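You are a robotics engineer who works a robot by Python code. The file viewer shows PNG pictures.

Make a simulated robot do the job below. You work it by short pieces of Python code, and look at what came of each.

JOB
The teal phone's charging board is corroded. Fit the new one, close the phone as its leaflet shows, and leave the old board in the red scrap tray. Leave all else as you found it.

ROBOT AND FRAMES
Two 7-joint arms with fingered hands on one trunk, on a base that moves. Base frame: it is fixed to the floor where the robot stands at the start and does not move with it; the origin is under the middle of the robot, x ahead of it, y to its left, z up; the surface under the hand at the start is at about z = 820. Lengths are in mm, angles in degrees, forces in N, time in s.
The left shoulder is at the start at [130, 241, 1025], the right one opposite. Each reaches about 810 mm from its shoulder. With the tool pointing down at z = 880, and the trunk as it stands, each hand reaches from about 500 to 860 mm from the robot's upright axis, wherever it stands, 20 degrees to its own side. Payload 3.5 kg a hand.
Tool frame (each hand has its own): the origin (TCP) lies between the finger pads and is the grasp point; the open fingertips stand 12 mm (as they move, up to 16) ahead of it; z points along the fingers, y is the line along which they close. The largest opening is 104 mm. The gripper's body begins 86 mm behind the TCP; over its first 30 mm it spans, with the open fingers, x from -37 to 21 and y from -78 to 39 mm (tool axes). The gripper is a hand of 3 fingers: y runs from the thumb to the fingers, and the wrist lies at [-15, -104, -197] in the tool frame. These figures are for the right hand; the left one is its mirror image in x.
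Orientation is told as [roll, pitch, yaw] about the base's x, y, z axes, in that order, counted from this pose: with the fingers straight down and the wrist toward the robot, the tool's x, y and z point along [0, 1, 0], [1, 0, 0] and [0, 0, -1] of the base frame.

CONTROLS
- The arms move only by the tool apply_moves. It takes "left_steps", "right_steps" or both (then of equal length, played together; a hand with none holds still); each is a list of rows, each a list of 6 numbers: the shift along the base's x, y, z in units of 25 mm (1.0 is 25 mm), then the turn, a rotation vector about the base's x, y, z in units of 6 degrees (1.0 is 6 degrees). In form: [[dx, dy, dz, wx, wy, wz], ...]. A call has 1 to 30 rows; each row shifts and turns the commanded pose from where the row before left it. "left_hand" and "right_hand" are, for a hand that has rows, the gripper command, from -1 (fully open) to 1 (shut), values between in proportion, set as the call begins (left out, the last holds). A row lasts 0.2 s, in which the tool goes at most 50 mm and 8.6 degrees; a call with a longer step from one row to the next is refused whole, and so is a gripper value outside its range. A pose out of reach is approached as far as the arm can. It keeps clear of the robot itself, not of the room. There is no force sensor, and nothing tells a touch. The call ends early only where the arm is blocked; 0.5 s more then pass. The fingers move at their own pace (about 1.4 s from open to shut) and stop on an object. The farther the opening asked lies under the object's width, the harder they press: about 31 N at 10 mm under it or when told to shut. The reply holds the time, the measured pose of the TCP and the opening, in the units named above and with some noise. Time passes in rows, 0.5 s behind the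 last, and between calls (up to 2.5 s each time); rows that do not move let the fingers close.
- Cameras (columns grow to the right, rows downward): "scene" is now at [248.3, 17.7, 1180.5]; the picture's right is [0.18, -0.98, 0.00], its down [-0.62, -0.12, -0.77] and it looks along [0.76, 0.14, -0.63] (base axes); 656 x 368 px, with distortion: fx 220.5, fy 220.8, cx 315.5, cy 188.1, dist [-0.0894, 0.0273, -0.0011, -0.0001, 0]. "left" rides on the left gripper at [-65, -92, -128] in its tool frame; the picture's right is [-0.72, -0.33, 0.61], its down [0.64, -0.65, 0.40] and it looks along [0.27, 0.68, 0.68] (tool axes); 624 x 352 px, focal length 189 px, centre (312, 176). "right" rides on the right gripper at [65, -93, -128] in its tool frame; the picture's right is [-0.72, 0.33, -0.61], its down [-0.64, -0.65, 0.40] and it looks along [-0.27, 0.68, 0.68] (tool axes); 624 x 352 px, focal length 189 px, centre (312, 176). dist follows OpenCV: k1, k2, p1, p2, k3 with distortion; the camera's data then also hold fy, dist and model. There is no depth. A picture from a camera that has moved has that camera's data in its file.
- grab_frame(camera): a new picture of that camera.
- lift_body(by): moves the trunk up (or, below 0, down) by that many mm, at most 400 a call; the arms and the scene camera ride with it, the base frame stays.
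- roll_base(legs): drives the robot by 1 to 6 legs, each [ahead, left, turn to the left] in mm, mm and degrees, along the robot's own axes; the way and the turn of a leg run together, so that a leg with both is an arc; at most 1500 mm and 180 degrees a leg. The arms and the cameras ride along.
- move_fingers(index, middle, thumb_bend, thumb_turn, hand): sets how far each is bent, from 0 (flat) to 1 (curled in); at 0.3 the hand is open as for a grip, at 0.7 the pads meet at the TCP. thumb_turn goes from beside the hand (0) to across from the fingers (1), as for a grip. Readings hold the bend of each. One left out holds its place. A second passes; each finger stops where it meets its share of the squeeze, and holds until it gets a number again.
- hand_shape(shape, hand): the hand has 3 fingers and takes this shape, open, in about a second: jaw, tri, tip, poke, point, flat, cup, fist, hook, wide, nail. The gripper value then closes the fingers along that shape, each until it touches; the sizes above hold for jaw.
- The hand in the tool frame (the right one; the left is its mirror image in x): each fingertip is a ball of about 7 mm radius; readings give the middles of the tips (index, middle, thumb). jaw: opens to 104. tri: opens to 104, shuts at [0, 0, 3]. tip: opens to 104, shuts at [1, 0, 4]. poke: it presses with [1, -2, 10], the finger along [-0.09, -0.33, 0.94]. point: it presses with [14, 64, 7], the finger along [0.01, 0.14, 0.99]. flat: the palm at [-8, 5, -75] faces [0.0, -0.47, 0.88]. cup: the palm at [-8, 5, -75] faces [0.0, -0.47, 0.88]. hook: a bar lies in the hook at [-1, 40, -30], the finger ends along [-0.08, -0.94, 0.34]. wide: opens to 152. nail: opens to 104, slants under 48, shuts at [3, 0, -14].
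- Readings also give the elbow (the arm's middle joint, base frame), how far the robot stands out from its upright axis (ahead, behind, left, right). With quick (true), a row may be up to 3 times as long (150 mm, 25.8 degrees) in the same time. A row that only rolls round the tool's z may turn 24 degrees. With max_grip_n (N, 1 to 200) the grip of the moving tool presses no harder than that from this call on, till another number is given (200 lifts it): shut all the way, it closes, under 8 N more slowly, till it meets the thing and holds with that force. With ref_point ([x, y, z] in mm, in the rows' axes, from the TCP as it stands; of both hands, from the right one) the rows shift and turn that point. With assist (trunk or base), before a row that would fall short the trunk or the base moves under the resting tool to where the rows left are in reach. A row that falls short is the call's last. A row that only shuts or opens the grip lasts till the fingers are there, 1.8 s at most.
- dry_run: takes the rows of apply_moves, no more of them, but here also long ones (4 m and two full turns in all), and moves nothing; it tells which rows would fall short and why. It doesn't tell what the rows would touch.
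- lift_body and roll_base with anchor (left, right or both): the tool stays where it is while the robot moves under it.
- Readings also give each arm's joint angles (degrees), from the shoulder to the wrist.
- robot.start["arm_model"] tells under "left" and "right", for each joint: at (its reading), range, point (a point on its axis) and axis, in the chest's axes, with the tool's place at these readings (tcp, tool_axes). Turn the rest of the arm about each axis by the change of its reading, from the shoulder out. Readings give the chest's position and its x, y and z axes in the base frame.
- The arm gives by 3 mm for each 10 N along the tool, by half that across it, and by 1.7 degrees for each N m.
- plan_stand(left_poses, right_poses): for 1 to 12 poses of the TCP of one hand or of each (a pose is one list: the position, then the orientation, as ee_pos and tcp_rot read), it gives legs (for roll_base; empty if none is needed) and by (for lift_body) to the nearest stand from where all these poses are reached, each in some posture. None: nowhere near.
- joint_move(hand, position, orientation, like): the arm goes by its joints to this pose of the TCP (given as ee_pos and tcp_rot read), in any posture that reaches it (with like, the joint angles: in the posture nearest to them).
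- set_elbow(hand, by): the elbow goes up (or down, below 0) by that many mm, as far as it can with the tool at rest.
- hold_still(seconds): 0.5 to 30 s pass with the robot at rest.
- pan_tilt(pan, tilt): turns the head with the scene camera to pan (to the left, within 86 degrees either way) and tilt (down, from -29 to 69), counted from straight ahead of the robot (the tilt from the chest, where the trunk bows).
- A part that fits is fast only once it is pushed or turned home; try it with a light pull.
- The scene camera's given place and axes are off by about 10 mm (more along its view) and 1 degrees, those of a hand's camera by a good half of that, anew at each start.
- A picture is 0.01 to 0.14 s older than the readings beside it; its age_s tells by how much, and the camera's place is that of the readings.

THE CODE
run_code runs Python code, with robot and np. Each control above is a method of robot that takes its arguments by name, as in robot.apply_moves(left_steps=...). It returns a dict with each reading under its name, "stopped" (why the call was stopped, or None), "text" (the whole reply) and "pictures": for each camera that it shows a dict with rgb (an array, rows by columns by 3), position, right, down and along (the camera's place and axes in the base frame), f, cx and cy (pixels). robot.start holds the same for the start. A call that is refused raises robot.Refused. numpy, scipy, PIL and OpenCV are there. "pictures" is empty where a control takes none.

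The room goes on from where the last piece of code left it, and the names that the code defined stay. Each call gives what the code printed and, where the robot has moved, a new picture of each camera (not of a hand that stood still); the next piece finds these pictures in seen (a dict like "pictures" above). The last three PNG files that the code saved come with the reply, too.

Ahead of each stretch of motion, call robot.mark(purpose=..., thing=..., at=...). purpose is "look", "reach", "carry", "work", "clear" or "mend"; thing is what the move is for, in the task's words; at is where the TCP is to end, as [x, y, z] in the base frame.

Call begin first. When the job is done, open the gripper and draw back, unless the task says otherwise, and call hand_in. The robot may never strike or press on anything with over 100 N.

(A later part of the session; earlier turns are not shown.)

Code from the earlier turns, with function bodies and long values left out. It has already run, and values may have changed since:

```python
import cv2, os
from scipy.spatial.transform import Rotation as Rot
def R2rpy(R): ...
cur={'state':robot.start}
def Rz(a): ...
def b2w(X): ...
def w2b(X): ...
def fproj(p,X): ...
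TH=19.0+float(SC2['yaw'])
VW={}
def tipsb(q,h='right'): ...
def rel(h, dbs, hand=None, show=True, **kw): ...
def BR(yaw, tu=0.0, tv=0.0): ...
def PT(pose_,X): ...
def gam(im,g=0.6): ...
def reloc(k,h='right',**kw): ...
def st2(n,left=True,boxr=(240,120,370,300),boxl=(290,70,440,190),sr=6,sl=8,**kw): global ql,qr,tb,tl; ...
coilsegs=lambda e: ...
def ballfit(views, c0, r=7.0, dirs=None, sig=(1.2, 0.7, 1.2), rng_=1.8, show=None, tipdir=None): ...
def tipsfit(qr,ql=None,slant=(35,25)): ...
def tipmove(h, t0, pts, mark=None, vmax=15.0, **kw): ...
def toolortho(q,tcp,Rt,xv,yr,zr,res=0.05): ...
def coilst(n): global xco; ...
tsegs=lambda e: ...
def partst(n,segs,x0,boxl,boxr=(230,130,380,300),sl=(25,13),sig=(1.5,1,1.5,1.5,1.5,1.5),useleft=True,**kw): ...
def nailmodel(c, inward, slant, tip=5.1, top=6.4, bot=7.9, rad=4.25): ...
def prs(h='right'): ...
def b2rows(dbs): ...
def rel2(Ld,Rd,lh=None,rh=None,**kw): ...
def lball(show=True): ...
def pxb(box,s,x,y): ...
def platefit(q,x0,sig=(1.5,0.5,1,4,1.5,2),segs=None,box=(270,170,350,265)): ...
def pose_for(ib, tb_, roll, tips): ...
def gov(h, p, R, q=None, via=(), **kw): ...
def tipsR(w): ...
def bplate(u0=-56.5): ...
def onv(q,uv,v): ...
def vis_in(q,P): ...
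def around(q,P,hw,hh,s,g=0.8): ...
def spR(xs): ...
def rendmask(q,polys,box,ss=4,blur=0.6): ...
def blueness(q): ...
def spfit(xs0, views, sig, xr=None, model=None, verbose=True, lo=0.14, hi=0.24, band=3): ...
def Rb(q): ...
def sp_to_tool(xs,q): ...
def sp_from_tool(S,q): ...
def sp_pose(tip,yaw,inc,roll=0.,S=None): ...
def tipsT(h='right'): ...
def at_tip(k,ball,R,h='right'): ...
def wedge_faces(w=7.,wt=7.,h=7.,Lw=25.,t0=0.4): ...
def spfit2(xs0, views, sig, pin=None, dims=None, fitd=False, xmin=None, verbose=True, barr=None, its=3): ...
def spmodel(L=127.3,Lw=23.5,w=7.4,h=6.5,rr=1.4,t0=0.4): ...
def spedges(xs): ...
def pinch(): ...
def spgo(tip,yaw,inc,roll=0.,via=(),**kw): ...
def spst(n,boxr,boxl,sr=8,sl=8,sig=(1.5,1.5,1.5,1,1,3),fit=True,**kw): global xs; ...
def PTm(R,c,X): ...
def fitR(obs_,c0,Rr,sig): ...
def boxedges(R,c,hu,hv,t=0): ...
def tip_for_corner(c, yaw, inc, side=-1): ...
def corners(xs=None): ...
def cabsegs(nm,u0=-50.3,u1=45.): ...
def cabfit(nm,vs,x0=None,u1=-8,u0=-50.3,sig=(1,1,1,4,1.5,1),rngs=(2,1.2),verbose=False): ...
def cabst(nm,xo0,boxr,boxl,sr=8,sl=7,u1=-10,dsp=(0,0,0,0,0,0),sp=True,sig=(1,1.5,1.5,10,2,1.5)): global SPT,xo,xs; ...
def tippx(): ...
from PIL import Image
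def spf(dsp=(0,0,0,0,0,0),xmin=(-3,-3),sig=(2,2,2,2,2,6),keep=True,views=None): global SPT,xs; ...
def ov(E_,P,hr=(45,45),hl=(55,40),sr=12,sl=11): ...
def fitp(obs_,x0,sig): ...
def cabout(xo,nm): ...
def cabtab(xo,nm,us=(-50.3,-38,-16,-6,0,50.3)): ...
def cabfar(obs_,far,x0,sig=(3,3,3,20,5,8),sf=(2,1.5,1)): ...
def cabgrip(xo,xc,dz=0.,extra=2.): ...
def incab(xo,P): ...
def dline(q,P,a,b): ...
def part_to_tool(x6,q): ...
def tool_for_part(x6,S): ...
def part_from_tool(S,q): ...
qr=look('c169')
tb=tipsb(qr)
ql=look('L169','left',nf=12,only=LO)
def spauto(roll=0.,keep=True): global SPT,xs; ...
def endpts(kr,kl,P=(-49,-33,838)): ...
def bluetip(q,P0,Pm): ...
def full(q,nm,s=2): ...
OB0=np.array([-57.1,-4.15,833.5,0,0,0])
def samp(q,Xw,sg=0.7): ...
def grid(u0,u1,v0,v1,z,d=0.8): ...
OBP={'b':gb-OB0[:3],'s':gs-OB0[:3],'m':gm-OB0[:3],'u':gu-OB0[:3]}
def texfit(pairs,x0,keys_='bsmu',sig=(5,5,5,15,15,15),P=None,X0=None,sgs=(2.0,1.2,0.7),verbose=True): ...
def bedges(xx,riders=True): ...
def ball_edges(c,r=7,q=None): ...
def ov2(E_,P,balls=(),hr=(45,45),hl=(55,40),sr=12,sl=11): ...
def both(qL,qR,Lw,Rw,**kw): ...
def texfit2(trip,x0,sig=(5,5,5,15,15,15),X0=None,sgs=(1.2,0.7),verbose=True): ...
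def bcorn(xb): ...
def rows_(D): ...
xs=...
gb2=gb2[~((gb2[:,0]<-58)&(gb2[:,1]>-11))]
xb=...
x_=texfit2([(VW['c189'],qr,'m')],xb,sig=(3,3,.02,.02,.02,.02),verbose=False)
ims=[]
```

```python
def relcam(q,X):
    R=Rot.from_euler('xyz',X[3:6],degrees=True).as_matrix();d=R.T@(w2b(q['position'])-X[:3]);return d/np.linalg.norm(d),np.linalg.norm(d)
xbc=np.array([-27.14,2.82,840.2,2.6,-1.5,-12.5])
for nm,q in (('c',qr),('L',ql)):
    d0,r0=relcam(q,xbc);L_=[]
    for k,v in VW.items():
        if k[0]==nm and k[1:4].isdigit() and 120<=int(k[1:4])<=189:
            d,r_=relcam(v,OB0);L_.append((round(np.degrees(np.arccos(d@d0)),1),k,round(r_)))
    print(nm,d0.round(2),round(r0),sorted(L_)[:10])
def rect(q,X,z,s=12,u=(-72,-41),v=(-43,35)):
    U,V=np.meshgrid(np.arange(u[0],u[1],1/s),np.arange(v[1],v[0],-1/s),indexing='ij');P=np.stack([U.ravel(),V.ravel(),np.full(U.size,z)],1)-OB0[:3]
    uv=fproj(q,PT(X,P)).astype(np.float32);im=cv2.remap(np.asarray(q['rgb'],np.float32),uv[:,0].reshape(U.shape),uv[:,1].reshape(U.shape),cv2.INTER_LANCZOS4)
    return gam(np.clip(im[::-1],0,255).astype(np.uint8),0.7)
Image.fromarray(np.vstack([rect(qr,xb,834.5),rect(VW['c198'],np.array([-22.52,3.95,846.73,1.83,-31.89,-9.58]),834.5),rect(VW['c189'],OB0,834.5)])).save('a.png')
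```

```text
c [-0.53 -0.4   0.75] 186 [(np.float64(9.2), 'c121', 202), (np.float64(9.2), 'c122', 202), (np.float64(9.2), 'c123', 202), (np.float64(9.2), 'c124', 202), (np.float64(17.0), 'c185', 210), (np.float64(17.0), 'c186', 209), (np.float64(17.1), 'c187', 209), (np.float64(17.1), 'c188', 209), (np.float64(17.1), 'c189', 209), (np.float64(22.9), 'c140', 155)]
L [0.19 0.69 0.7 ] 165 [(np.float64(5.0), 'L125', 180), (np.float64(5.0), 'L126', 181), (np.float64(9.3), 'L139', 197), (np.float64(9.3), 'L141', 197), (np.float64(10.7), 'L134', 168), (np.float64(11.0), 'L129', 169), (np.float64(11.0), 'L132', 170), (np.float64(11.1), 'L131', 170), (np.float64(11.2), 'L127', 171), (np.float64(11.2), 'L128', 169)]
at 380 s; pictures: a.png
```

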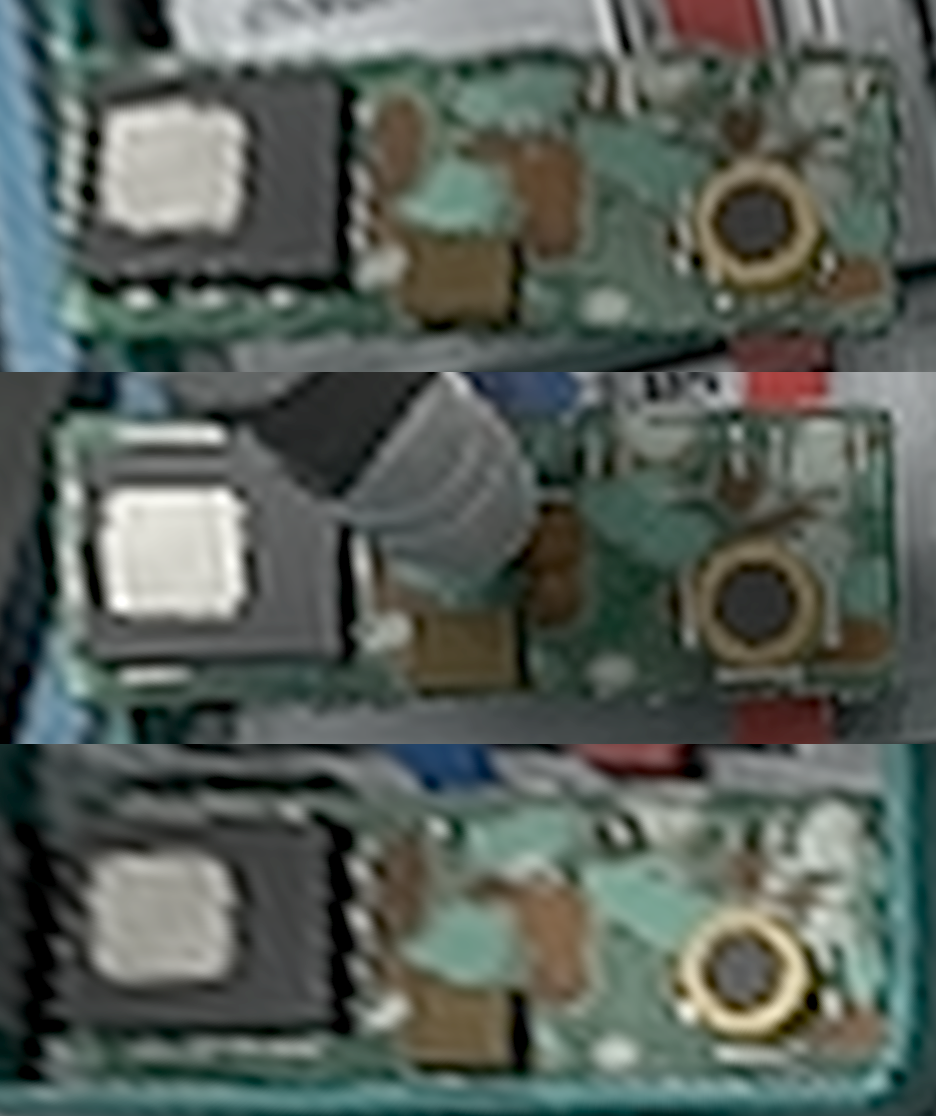

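```python
mk=(OBP['b'][:,1]+OB0[1]>-19)|(OBP['b'][:,0]+OB0[0]<-57)
OBP['d']=OBP['b'][mk]
for x0_ in ([-27.1,2.8,840.7,2.1,-1,-12.5],[-27.1,2.8,839.7,4,-4,-12.5]):
    x_=texfit2([(VW['c189'],qr,'s'),(VW['c189'],qr,'m'),(VW['c189'],qr,'du'),(VW['L189'],ql,'s'),(VW['L189'],ql,'cu')],x0_,sig=(3,2,2,1,1,6));print(bcorn(x_).tolist())
def handcaps(p,R,h,shape):
    sx=1 if h=='right' else -1
    C=[((6,7,4),(6,38,-25),9),((6,38,-25),(6,25,-80),11),((-11,7,4) if shape=='jaw' else (-11,5,-20),(-11,38,-28),9),((-11,38,-28),(-14,25,-80),11),
       ((0,-8,3),(0,-45,-35),10) if shape=='jaw' else ((36,39,-30),(15,0,-70),11),((0,-45,-35),(0,-45,-95),18) if shape=='jaw' else ((0,-35,-80),(0,-45,-95),20),
       ((-8,10,-95),(-8,-50,-110),30),((-8,-50,-110),(-15,-104,-197),42),((65,-93,-128),(70,-105,-140),28),((65,-100,-140),(0,-95,-180),14)]
    return [(p+R@(np.array(a)*[sx,1,1]),p+R@(np.array(b)*[sx,1,1]),r) for a,b,r in C]
def capd(A,B):
    t=np.linspace(0,1,12)[:,None];best=(1e9,)
    for i,(a,b,r) in enumerate(A):
        for j,(c,d,s) in enumerate(B):
            m=np.linalg.norm((a+(b-a)*t)[:,None]-(c+(d-c)*t)[None],axis=2).min()-r-s
            if m<best[0]: best=(round(m,1),i,j)
    return best
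xd=x_+[15,0,0,0,0,0]
def bl(xx,u,v,z): return w2b(PT(xx,np.array([[u,v,z]])-OB0[:3]))[0]
pk=np.array([1.8,3,3.8])
for nm,tipl in (('motor',(-55.8,-28.3,834.5)),('speaker',(-48.1,17,834.5))):
  for yaw,tu,tv in ((60,12,5),(60,25,5),(75,25,10),(90,25,12),(90,35,12),(60,35,5)):
    Rq=BR(yaw,tu,tv);pR=b2w(bl(xd,-58,-14,840.5))-Rq@pk;o=[]
    for inc in (47,30,15):
        pL=sp_pose(bl(xd,*tipl),-12.5,inc);A=handcaps(pL[0],pL[1],'left','jaw');t0=b2w(bl(xd,*tipl));o.append((capd(A,handcaps(pR,Rq,'right','poke')),capd([(t0,pL[0],4)],handcaps(pR,Rq,'right','poke'))[:1]))
    print(nm,yaw,tu,tv,[(float(a[0]),a[1],a[2],float(b[0])) for a,b in o])
```

```text
texfit [-27.19   2.85 839.74   3.97  -3.65 -12.55] cost 0.825
[[-45.3, -29.1, 836.6], [-22.4, -34.2, 838.1], [-7.4, 34.4, 843.0], [-30.3, 39.5, 841.5]]
texfit [-27.17   2.85 839.73   4.    -3.83 -12.54] cost 0.824
[[-45.3, -29.1, 836.6], [-22.4, -34.2, 838.1], [-7.4, 34.4, 843.0], [-30.3, 39.5, 841.5]]
motor 60 12 5 [(-11.0, 6, 6, 5.9), (10.1, 6, 6, 7.8), (36.5, 6, 6, 7.8)]
motor 60 25 5 [(2.4, 6, 6, 7.8), (31.0, 6, 6, 7.8), (57.5, 8, 6, 7.8)]
motor 75 25 10 [(3.0, 6, 6, 7.3), (31.1, 6, 6, 7.3), (58.4, 6, 6, 7.3)]
motor 90 25 12 [(4.1, 6, 6, 6.6), (32.4, 6, 6, 6.6), (58.6, 1, 7, 6.6)]
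motor 90 35 12 [(19.5, 6, 6, 6.5), (49.7, 6, 6, 6.5), (67.0, 8, 3, 6.5)]
motor 60 35 5 [(17.6, 6, 6, 7.7), (48.1, 6, 6, 7.7), (63.7, 8, 3, 7.7)]
speaker 60 12 5 [(1.5, 1, 6, 8.2), (28.1, 1, 6, 12.7), (52.3, 6, 6, 12.7)]
speaker 60 25 5 [(21.6, 1, 6, 14.0), (49.1, 6, 6, 14.0), (71.4, 1, 3, 14.0)]
speaker 75 25 10 [(23.9, 1, 6, 16.0), (51.3, 6, 6, 16.0), (76.1, 6, 6, 16.0)]
speaker 90 25 12 [(25.4, 1, 6, 18.0), (52.7, 6, 6, 18.0), (77.5, 6, 6, 18.0)]
speaker 90 35 12 [(41.3, 1, 6, 17.8), (69.1, 6, 6, 17.8), (84.4, 1, 2, 17.8)]
speaker 60 35 5 [(37.8, 6, 6, 14.7), (64.7, 1, 3, 14.7), (77.1, 1, 3, 14.7)]
at 380 s; pictures: none, as the robot has not moved
```

```python
xb=np.array([-27.17,2.85,840.3,2.8,-2,-12.5]);xd=xb+[15,0,0.2,0,0,0]
Rq=BR(60,34,5)
pin=bl(xb,-58,-14.5,833.5);print(pin)
Rw=[at_tip(0,pin+[0,0,12],Rq)]
Rw=[(b2w(pin+[0,0,12.])-Rq@pk,Rq)]
tM=bl(xd,-55.3,-28.3,836.0);print(tM)
Lw=[sp_pose((6,-6,848),-6,24),sp_pose(tM+[10,-2,12],-12.5,46)]
both(ql,qr,Lw,Rw,vL=18,wL=6,vR=6,wR=4,mark=('reach','old charging board','right'))
st2(200)
spauto()
ov2(bedges(xb)+spedges(xs),xb[:3],[tb[0]],hr=(60,60),hl=(75,60),sr=9,sl=8)
```

```text
[-30.27  -7.05 839.76]
[-15.71 -21.2  841.88]
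t 382.0 stopped None
  left [721.6, 154.3, 930.6] [45.4, -5.7, -88.1] w 0.0 jaw q [127.5, 25.3, -106.6, 100.3, 89.0, -20.2, -35.3]
  right [622.7, 147.3, 853.5] [-27.9, -20.5, 83.0] w 0.2 poke q [106.6, 43.3, -97.6, 137.0, 22.5, -54.6, 46.9]
   lines 87 patches ['lab', 'scrNR', 'tph_nr'] ph [0.05 0.35 0.  ] sd [0.2  0.14 0.22]
look c200 tcp(b) [-32.17  -9.77 854.96] rpy [-27.9  -20.48  63.81] | cam [-33.71 -10.22 855.4 ] | read [-33.26 -12.43 853.5 ] d [ 1.11  1.07 -0.67 -0.07 -0.16 -0.03]
R tips [[-27.9, -3.3, 853.1], [-58.5, 40.4, 877.6]] w 0.2 [0.66, 0.93, 0.0, 0.09]
   lines 58 patches ['blue', 'red', 'dark', 'pcb', 'bLi', 'byel'] ph [ 0.36 -0.16  0.03] sd [0.33 0.14 0.25]
look L200 tcp(b) [ 61.38 -39.43 933.03] rpy [  45.45   -5.75 -107.36] | cam [ 62.48 -37.88 930.94] | read [ 62.42 -38.43 930.6 ] d [-0.51 -1.77  2.   -0.02 -0.02 -0.02]
L tip [ 57.4 -45.2 925.2] [-7.5, 5.9, 4.5]
auto [ -5.2 -21.1 852.8 -14.4  44.4   0. ] [0.46, 0.46] 105.0 | pred [ -6.  -22.  853.8 -12.4  45.9  -0. ]
spudger [ -4.99 -21.36 852.36 -12.4   47.04   1.61] sd [0.05 0.04 0.06 0.1  0.08 0.9 ] cost 300
[[-5.67, -24.79, 852.3], [-4.31, -17.93, 852.43]]
r.png (227, 152, 347, 272) 9
l.png (419, 43, 569, 163) 8
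at 382 s; pictures: scene, right, left, r.png, l.png
```

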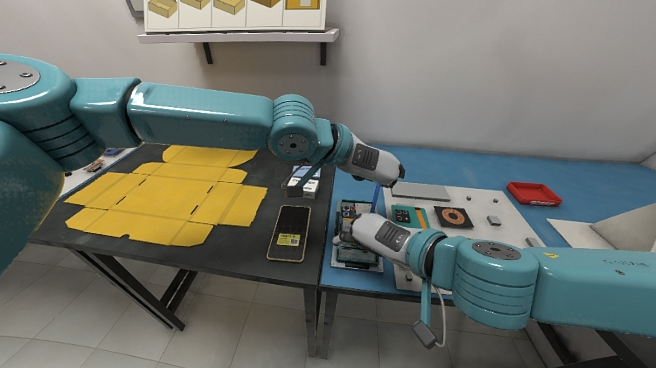

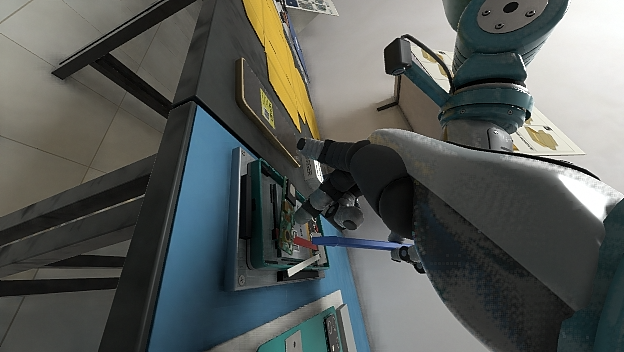

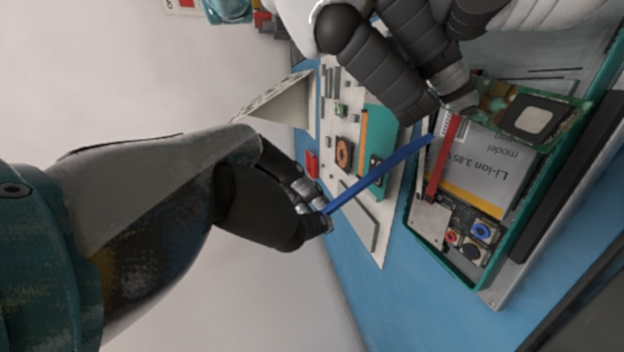

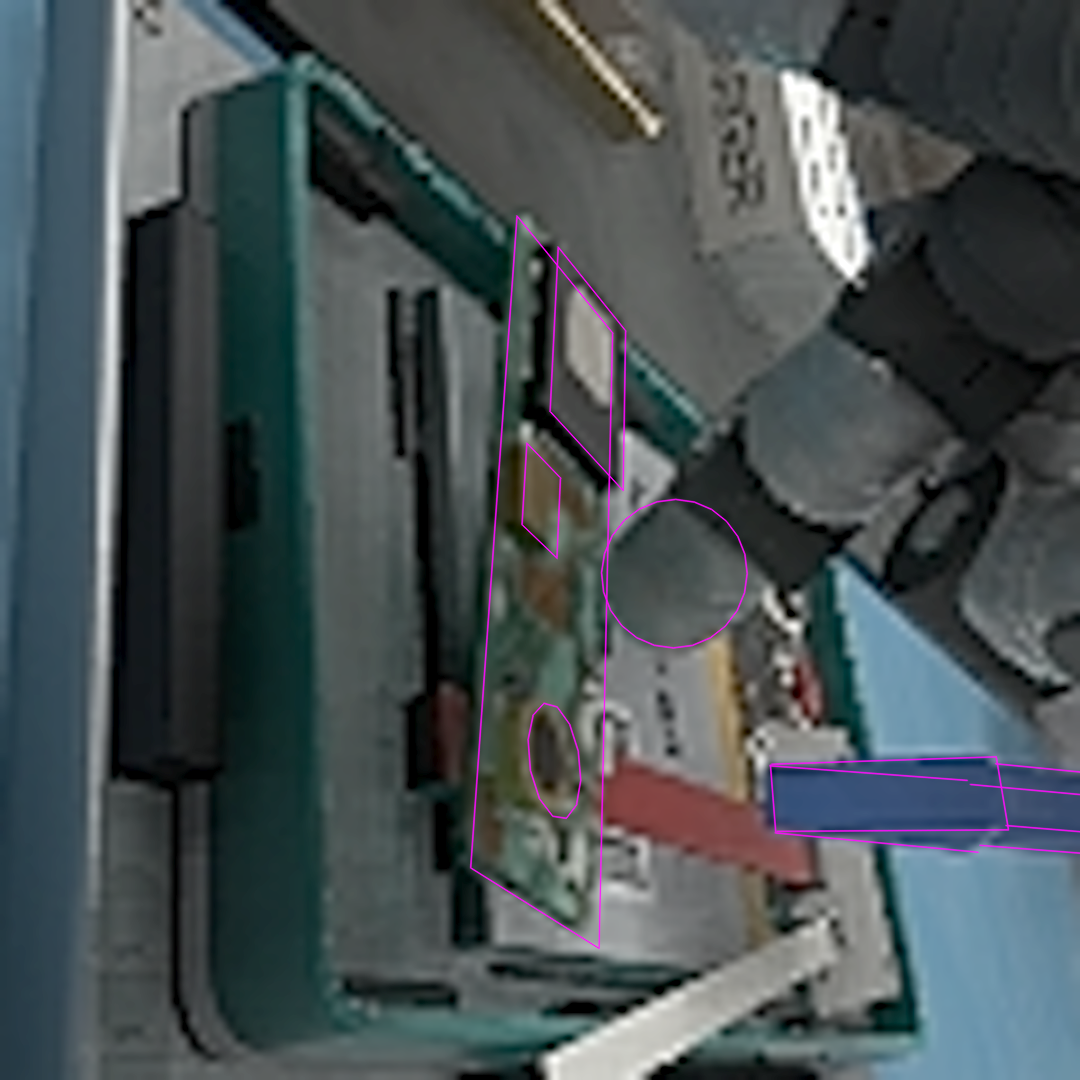

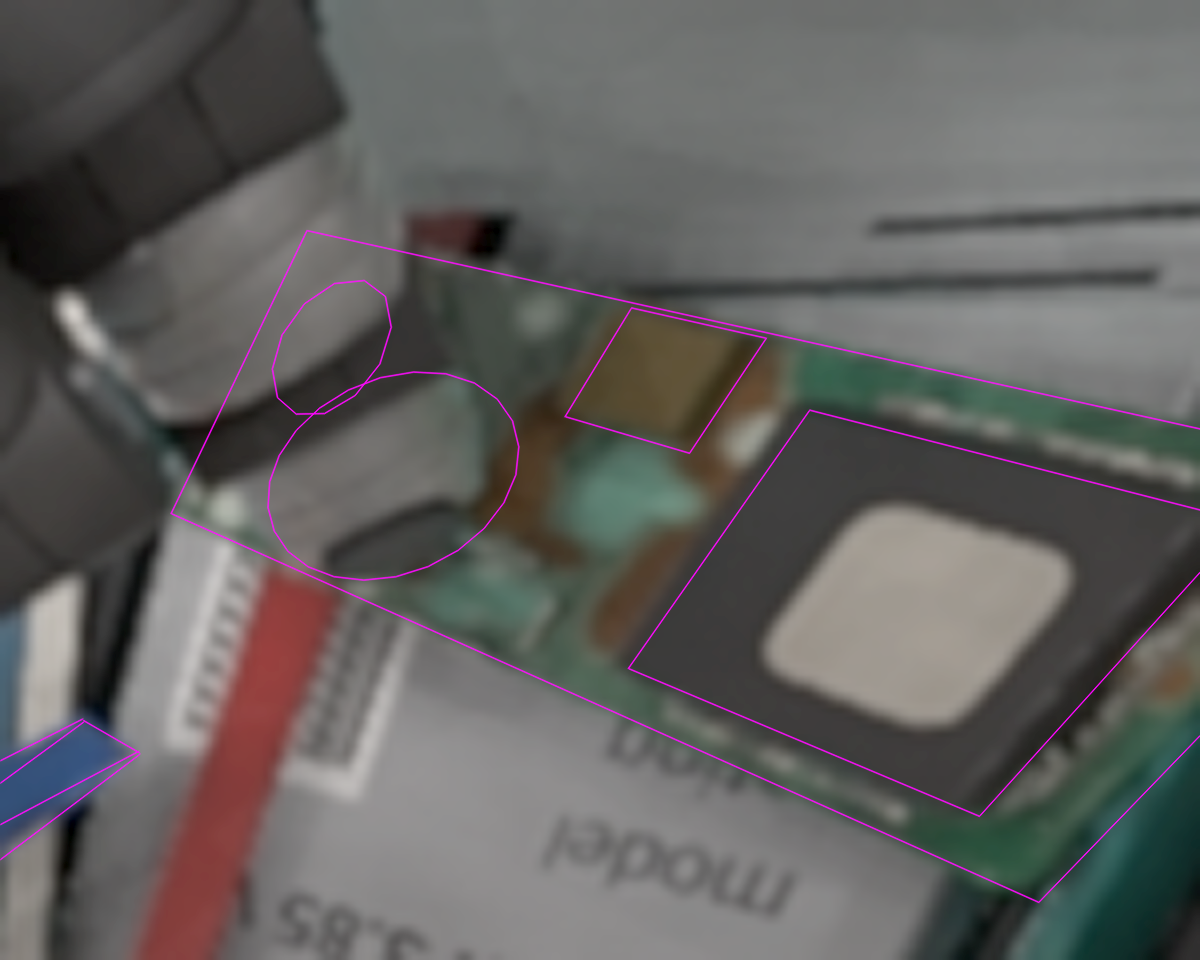

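```python
xb=np.array([-27.17,2.85,839.75,3.9,-3.5,-12.5])
robot.mark(purpose='carry',thing='old charging board',at=[float(v) for v in qr['tcp']+Rz(TH)@np.array([13,-2.7,-8])])
rel('right',[(-1.5,-1.7,-3),(-0.9,-1,-3.5),(0,0,-2.3),(0,0,0),(2.5,0,0.1),(4,0,0.2),(4,0,0.2),(3.5,0,0.2),(2,0,0)])
st2(201)
ov2([],xd[:3],[tb[0]],hr=(60,60),hl=(85,65),sr=9,sl=7)
```

```text
t 384.3 stop None [-20.22 -13.91 847.7 ] [-27.9, -20.8, 83.3] w 0.2 [[2.0, 1.8, 4.2], [-10.1, -3.8, -46.8], [37.4, 38.8, -29.5]]
   lines 103 patches ['lab', 'scrNR', 'tph_nr'] ph [0.05 0.35 0.  ] sd [0.07 0.15 0.15]
look c201 tcp(b) [-19.59 -11.37 848.85] rpy [-28.06 -20.76  64.01] | cam [-19.69 -13.15 847.88] | read [-20.22 -13.91 847.7 ] d [-0.77  1.97  0.75 -0.   -0.1  -0.12]
R tips [[-17.9, -8.5, 845.1], [-47.1, 39.1, 870.5]] w 0.2 [0.7, 0.93, 0.0, 0.09]
   lines 51 patches ['blue', 'red', 'dark', 'pcb', 'bLi', 'byel'] ph [ 0.3  -0.36  0.05] sd [0.48 0.14 0.27]
look L201 tcp(b) [ 60.25 -39.63 933.11] rpy [  45.46   -5.74 -107.39] | cam [ 62.28 -37.88 931.08] | read [ 62.14 -38.33 930.7 ] d [-1.25 -2.15  1.9  -0.03 -0.04 -0.07]
L tip [ 56.8 -45.7 926. ] [-6.6, 6.1, 4.4]
r.png (234, 149, 354, 269) 9
l.png (399, 67, 569, 197) 7
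at 384 s; pictures: scene, right, r.png, l.png
```

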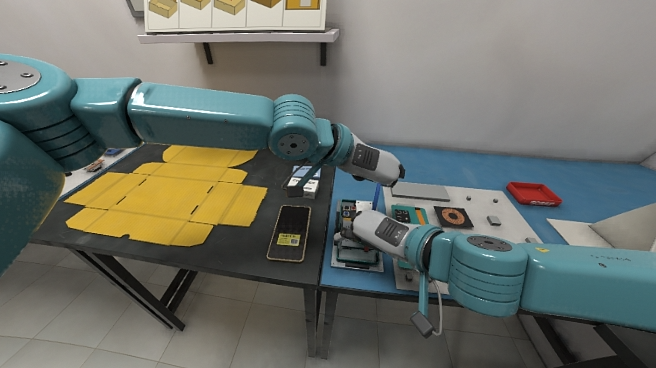

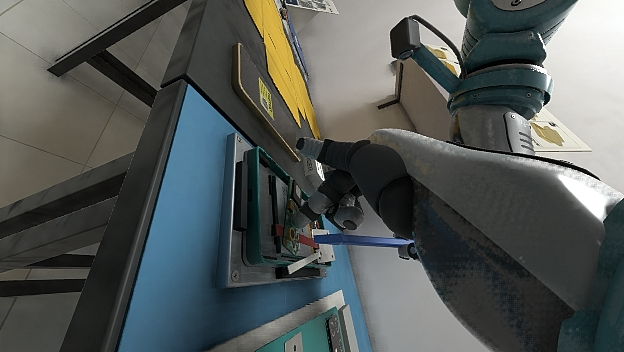

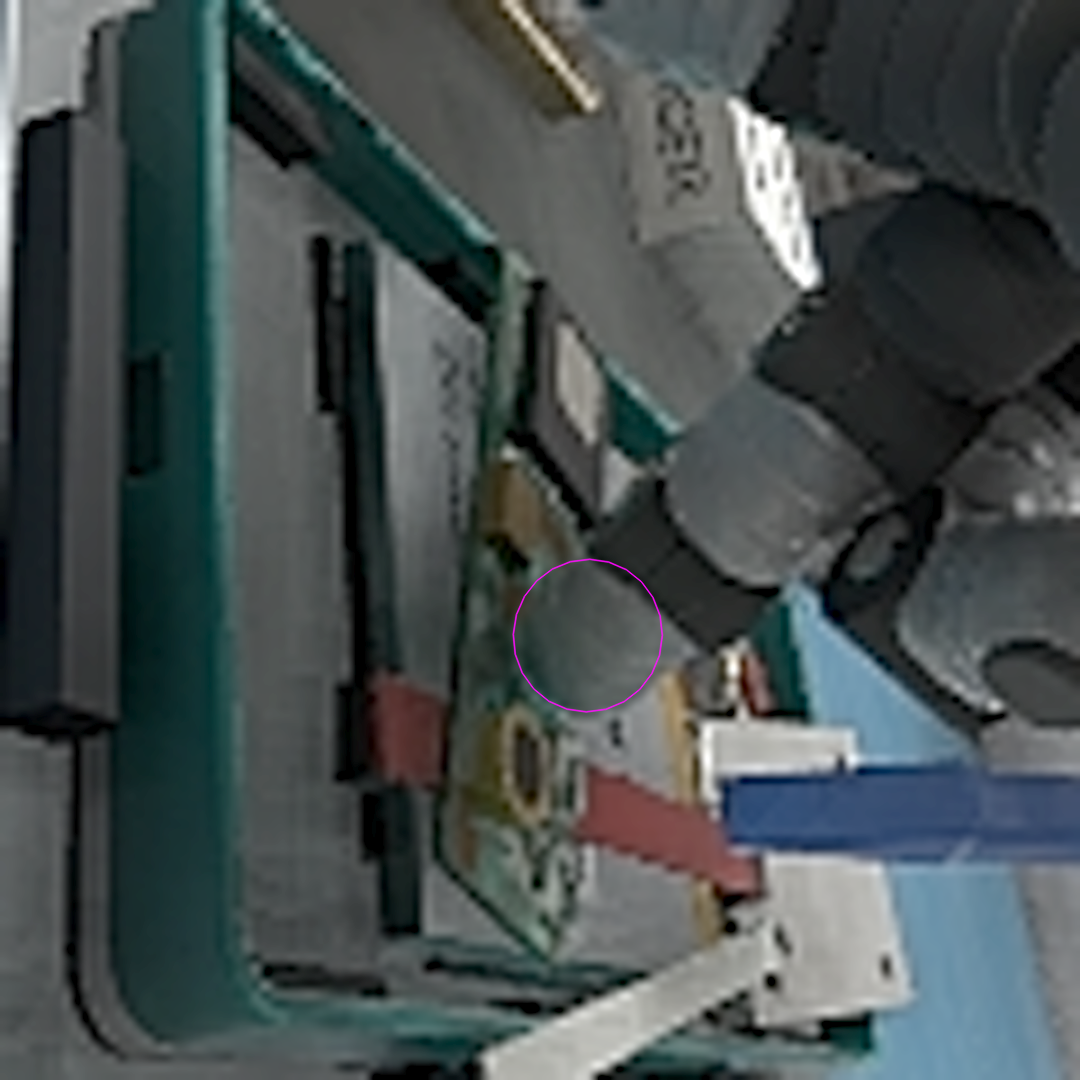

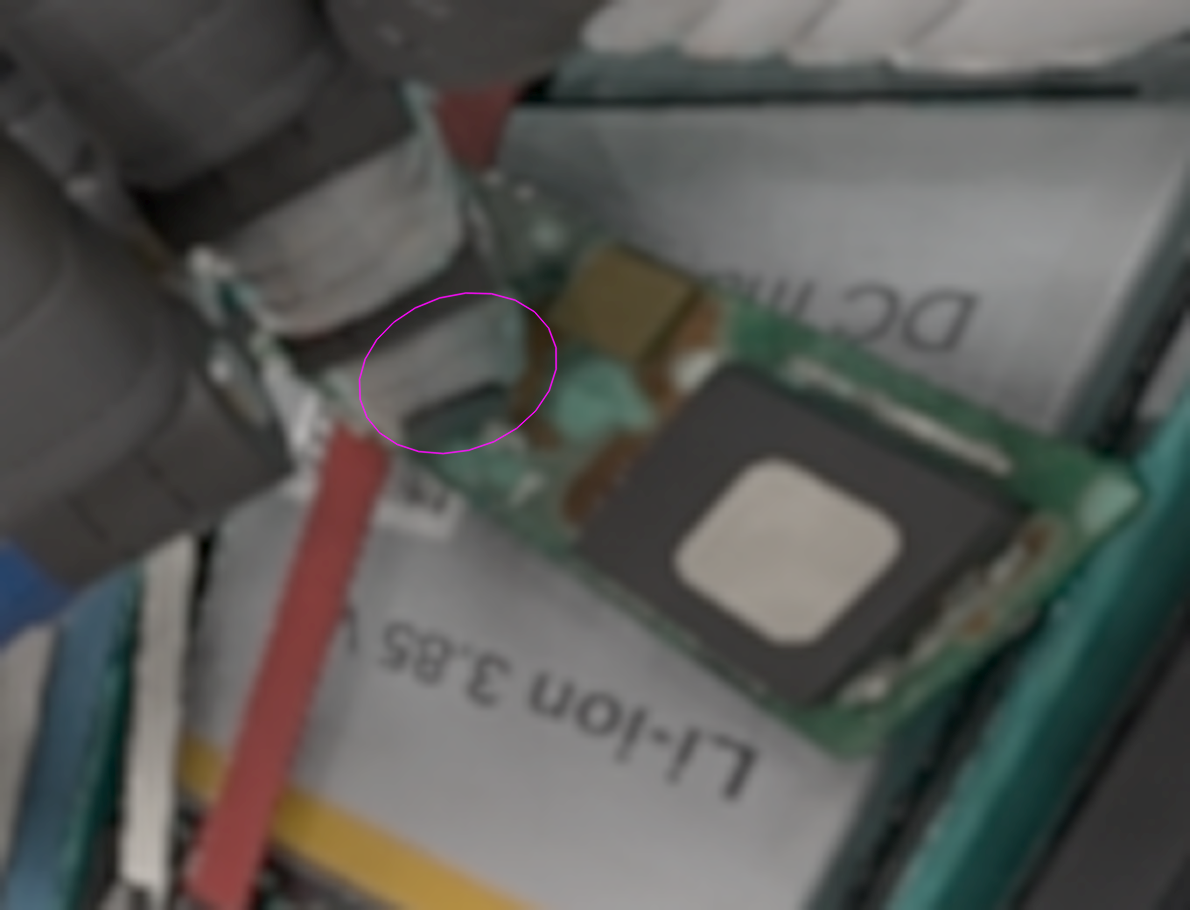

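```python
gu2=grid(-66,-52,-9,4,833.5);gu2=gu2[~((gu2[:,0]<-58)&(gu2[:,1]<3.5))];OBP['e']=gu2-OB0[:3]
def bfit(x0_,sig=(3,3,2,3,4,6),tr=None,**kw):
    x_=texfit2(tr or [(VW['c199'],qr,'w'),(VW['c199'],qr,'m'),(VW['L189'],ql,'s'),(VW['L189'],ql,'eu')],x0_,sig=sig,**kw);print(bcorn(x_).tolist());return x_
def rectm(v0,v1,u0,u1,z): return np.array([(u0,v0,z),(u1,v0,z),(u1,v1,z),(u0,v1,z)])-OB0[:3]
br_=(234,149,354,269);bl_=(399,67,569,197)
ob_=[(ql,pxb(bl_,7,735,362),np.array([-65,6.3,837.1])-OB0[:3]),(ql,pxb(bl_,7,1024,512),np.array([-65,27.6,837.1])-OB0[:3]),(ql,pxb(bl_,7,577,548),np.array([-48.3,6.3,837.1])-OB0[:3]),(ql,pxb(bl_,7,800,708),np.array([-48.3,27.6,837.1])-OB0[:3]),
 (qr,pxb(br_,9,527,765),np.array([-61,-28.3,837.1])-OB0[:3]),(qr,pxb(br_,9,540,285),np.array([-65,27.6,837.1])-OB0[:3]),(qr,pxb(br_,9,523,408),np.array([-65,6.3,837.1])-OB0[:3]),(qr,pxb(br_,9,597,512),np.array([-48.3,6.3,837.1])-OB0[:3]),
 (qr,pxb(br_,9,442,858),np.array([-68,-40,833.5])-OB0[:3]),(qr,pxb(br_,9,548,958),np.array([-44.5,-40,833.5])-OB0[:3])]
xb=fitp(ob_,[-15,2,839.5,2,5,-22],(5,5,5,8,8,8));print(bcorn(xb).tolist())
ov2(bedges(xb),xb[:3],[],hr=(45,60),hl=(85,65),sr=9,sl=7)
```

```text
fit [-18.23  -0.14 840.39   3.02  -0.75 -20.14] res [ 0.4 -0.6  0.3  1.1  0.3 -1.1  1.2  0.3 -0.1 -0.7  1.5 -1.3  1.7  1.5  1.   1.1 -1.1 -0.1  1.2  3. ]
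[[-40.5, -29.4, 838.4], [-18.5, -37.5, 838.7], [5.7, 28.5, 842.4], [-16.4, 36.6, 842.1]]
r.png (247, 151, 337, 271) 9
l.png (397, 56, 567, 186) 7
at 384 s; pictures: r.png, l.png
```

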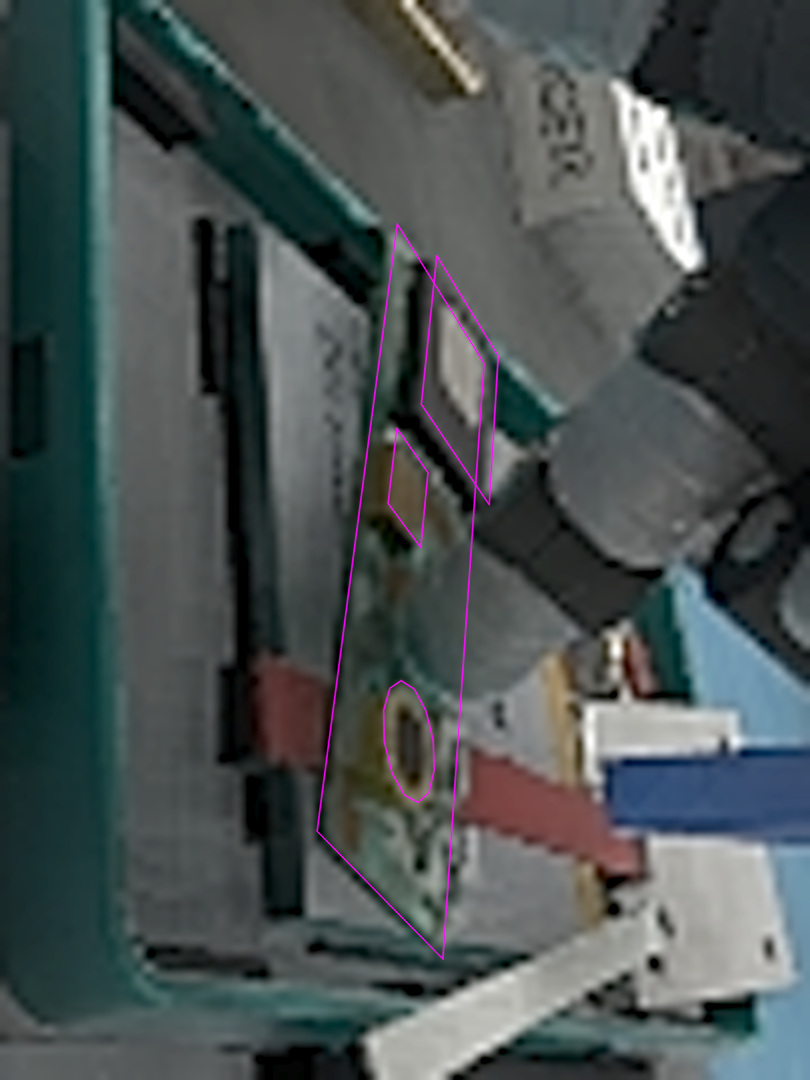

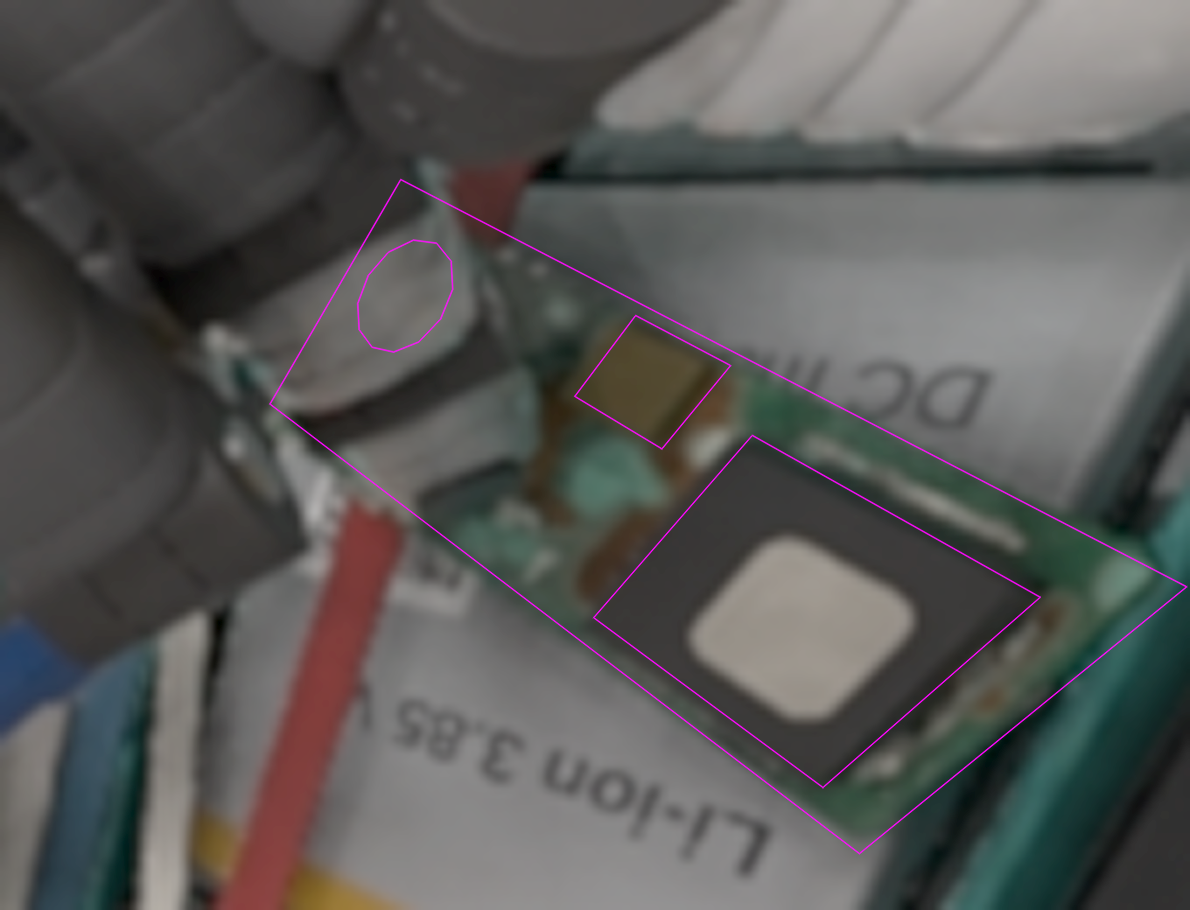

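```python
robot.mark(purpose='work',thing='old charging board',at=[float(v) for v in qr['tcp']+Rz(TH)@np.array([1,-3.7,-4.5])])
rel('right',[(0.5,-1.6,0),(0.5,-1.6,-0.3),(0,-0.5,-0.7),(0,0,0),(0,0,-1.7),(0,0,-1.8)])
st2(202)
ov2(bedges(xb+[0,-2.7,-1.3,-3,0,0]),xb[:3],[tb[0]],hr=(45,60),hl=(85,65),sr=9,sl=7)
```

```text
t 386.0 stop None [-12.85 -16.17 851.9 ] [-28.8, -21.6, 83.4] w 0.2 [[7.9, -1.5, 2.7], [-10.1, -3.8, -46.8], [38.1, 38.5, -31.5]]
   lines 87 patches ['scrNL'] ph [0.05 0.35 0.  ] sd [0.1  0.17 0.18]
look c202 tcp(b) [-12.84 -17.18 852.68] rpy [-28.69 -21.51  63.97] | cam [-13.74 -15.68 851.07] | read [-12.85 -16.17 851.9 ] d [ 1.33 -1.18  1.44  0.01 -0.08  0.02]
R tips [[-17.5, -13.9, 846.4], [-42.2, 33.2, 875.5]] w 0.2 [0.71, 0.93, 0.0, 0.07]
   lines 61 patches ['blue', 'red', 'dark', 'pcb', 'byel'] ph [ 0.4  -0.24  0.09] sd [0.22 0.14 0.25]
look L202 tcp(b) [ 61.52 -39.34 932.77] rpy [  45.44   -5.74 -107.34] | cam [ 62.23 -37.73 930.76] | read [ 62.71 -37.9  931.4 ] d [-0.13 -1.67  1.89 -0.03 -0.03 -0.03]
L tip [ 58.  -45.4 925.6] [-6.6, 6.1, 4.4]
r.png (239, 143, 329, 263) 9
l.png (397, 54, 567, 184) 7
at 386 s; pictures: scene, right, r.png, l.png
```

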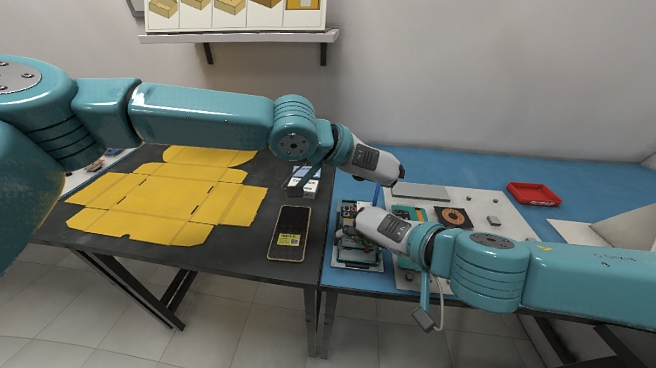

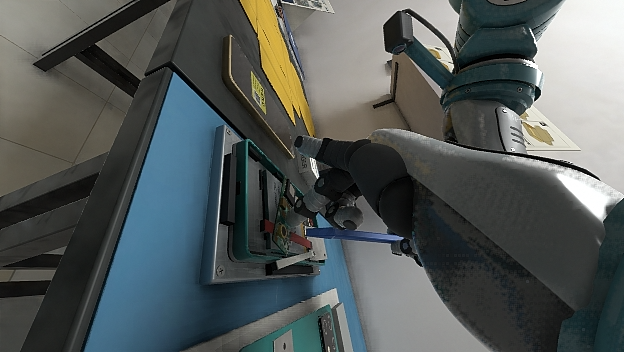

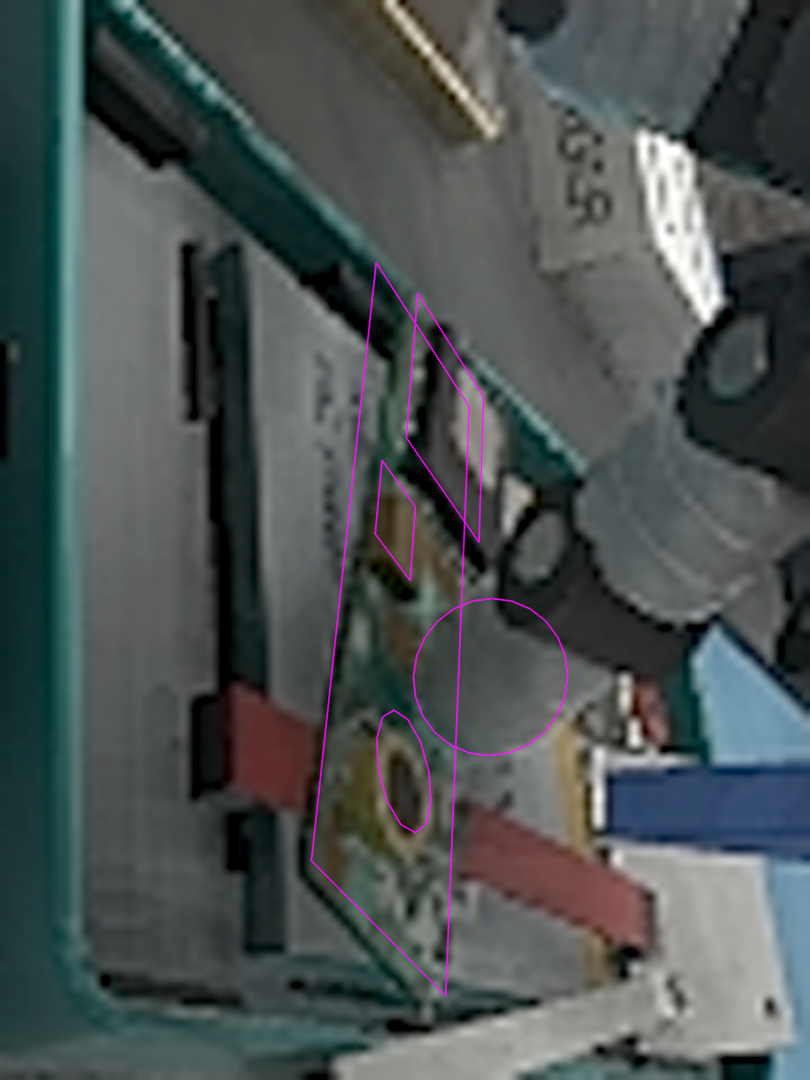

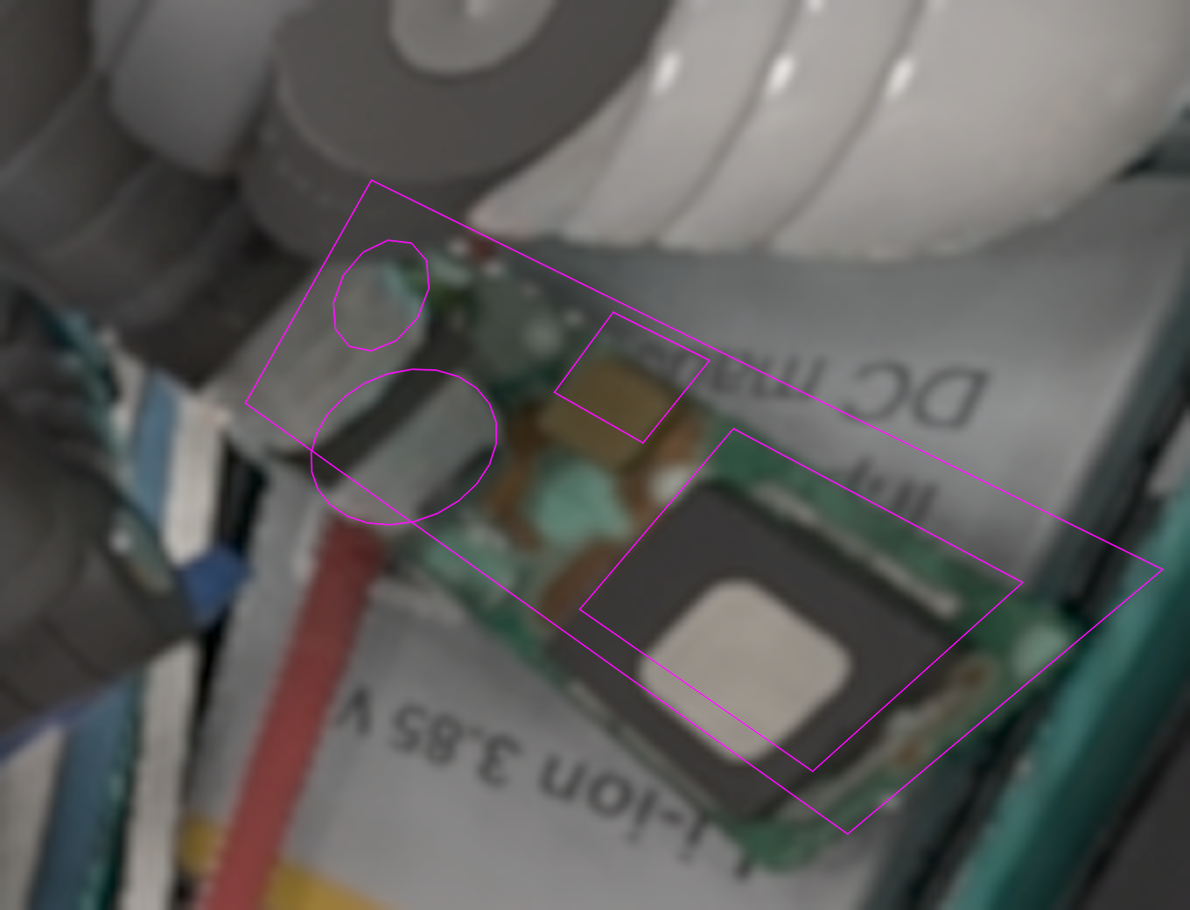

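```python
print(cur['state'].get('text','')[:1500])
sc_=robot.grab_frame(camera='scene');print(sc_['text'][:1200]);sc_=sc_['pictures']['scene']
Image.fromarray(sc_['rgb'][100:368,240:560]).resize((1280,1072),Image.LANCZOS).save('c.png')
full(qr,'a.png');full(ql,'b.png')
print('cams',w2b(qr['position']),w2b(ql['position']))
print(capd(handcaps(ql['tcp'],ql['Rt'],'left','jaw'),handcaps(qr['tcp'],qr['Rt'],'right','poke')))
```

```text
time_s: 386.0
left_ee_pos: [721.7, 154.9, 931.4]
left_tcp_rot: [45.4, -5.7, -88.1]
left_width: 0.0
left_shape: jaw
left_bend: [0.7, 0.7, 0.67, 1.0]
left_fingertips: [[-6.6, 6.1, 4.4], [11.5, 7.1, 3.8], [0.3, -9.5, 2.5]]
left_joint angles: [127.4, 25.2, -106.6, 100.2, 89.1, -20.2, -35.4]
left_elbow: [405.9, 474.2, 1114.0]
right_ee_pos: [643.2, 150.5, 851.9]
right_tcp_rot: [-28.8, -21.6, 83.4]
right_width: 0.2
right_shape: poke
right_bend: [0.71, 0.93, 0.0, 0.07]
right_fingertips: [[7.9, -1.5, 2.7], [-10.1, -3.8, -46.8], [38.1, 38.5, -31.5]]
right_joint angles: [105.3, 44.1, -97.2, 133.4, 21.2, -50.6, 45.2]
right_elbow: [598.3, -275.7, 1009.2]
right joints allow a turn about the tool's z of: [70.0, -40.0]
trunk travel left (down, up): [-125.0, 629.0]
robot x, y, heading: [122.9, 30.1, 16.9]
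stands out: [632.0, 240.0, 411.0, 493.0]
chest position: [225.3, 60.6, 1030.9]
chest axes: [[0.91, 0.2781, -0.3074], [-0.2924, 0.9563, -0.0005], [0.2939, 0.0903, 0.9516]]
head pan, tilt: [10.5, 39.3]
taken
cams [-159.85  -62.7   899.2 ] [-36.3   88.84 967.69]
(np.float64(30.3), 6, 6)
at 386 s; pictures: c.png, a.png, b.png
```

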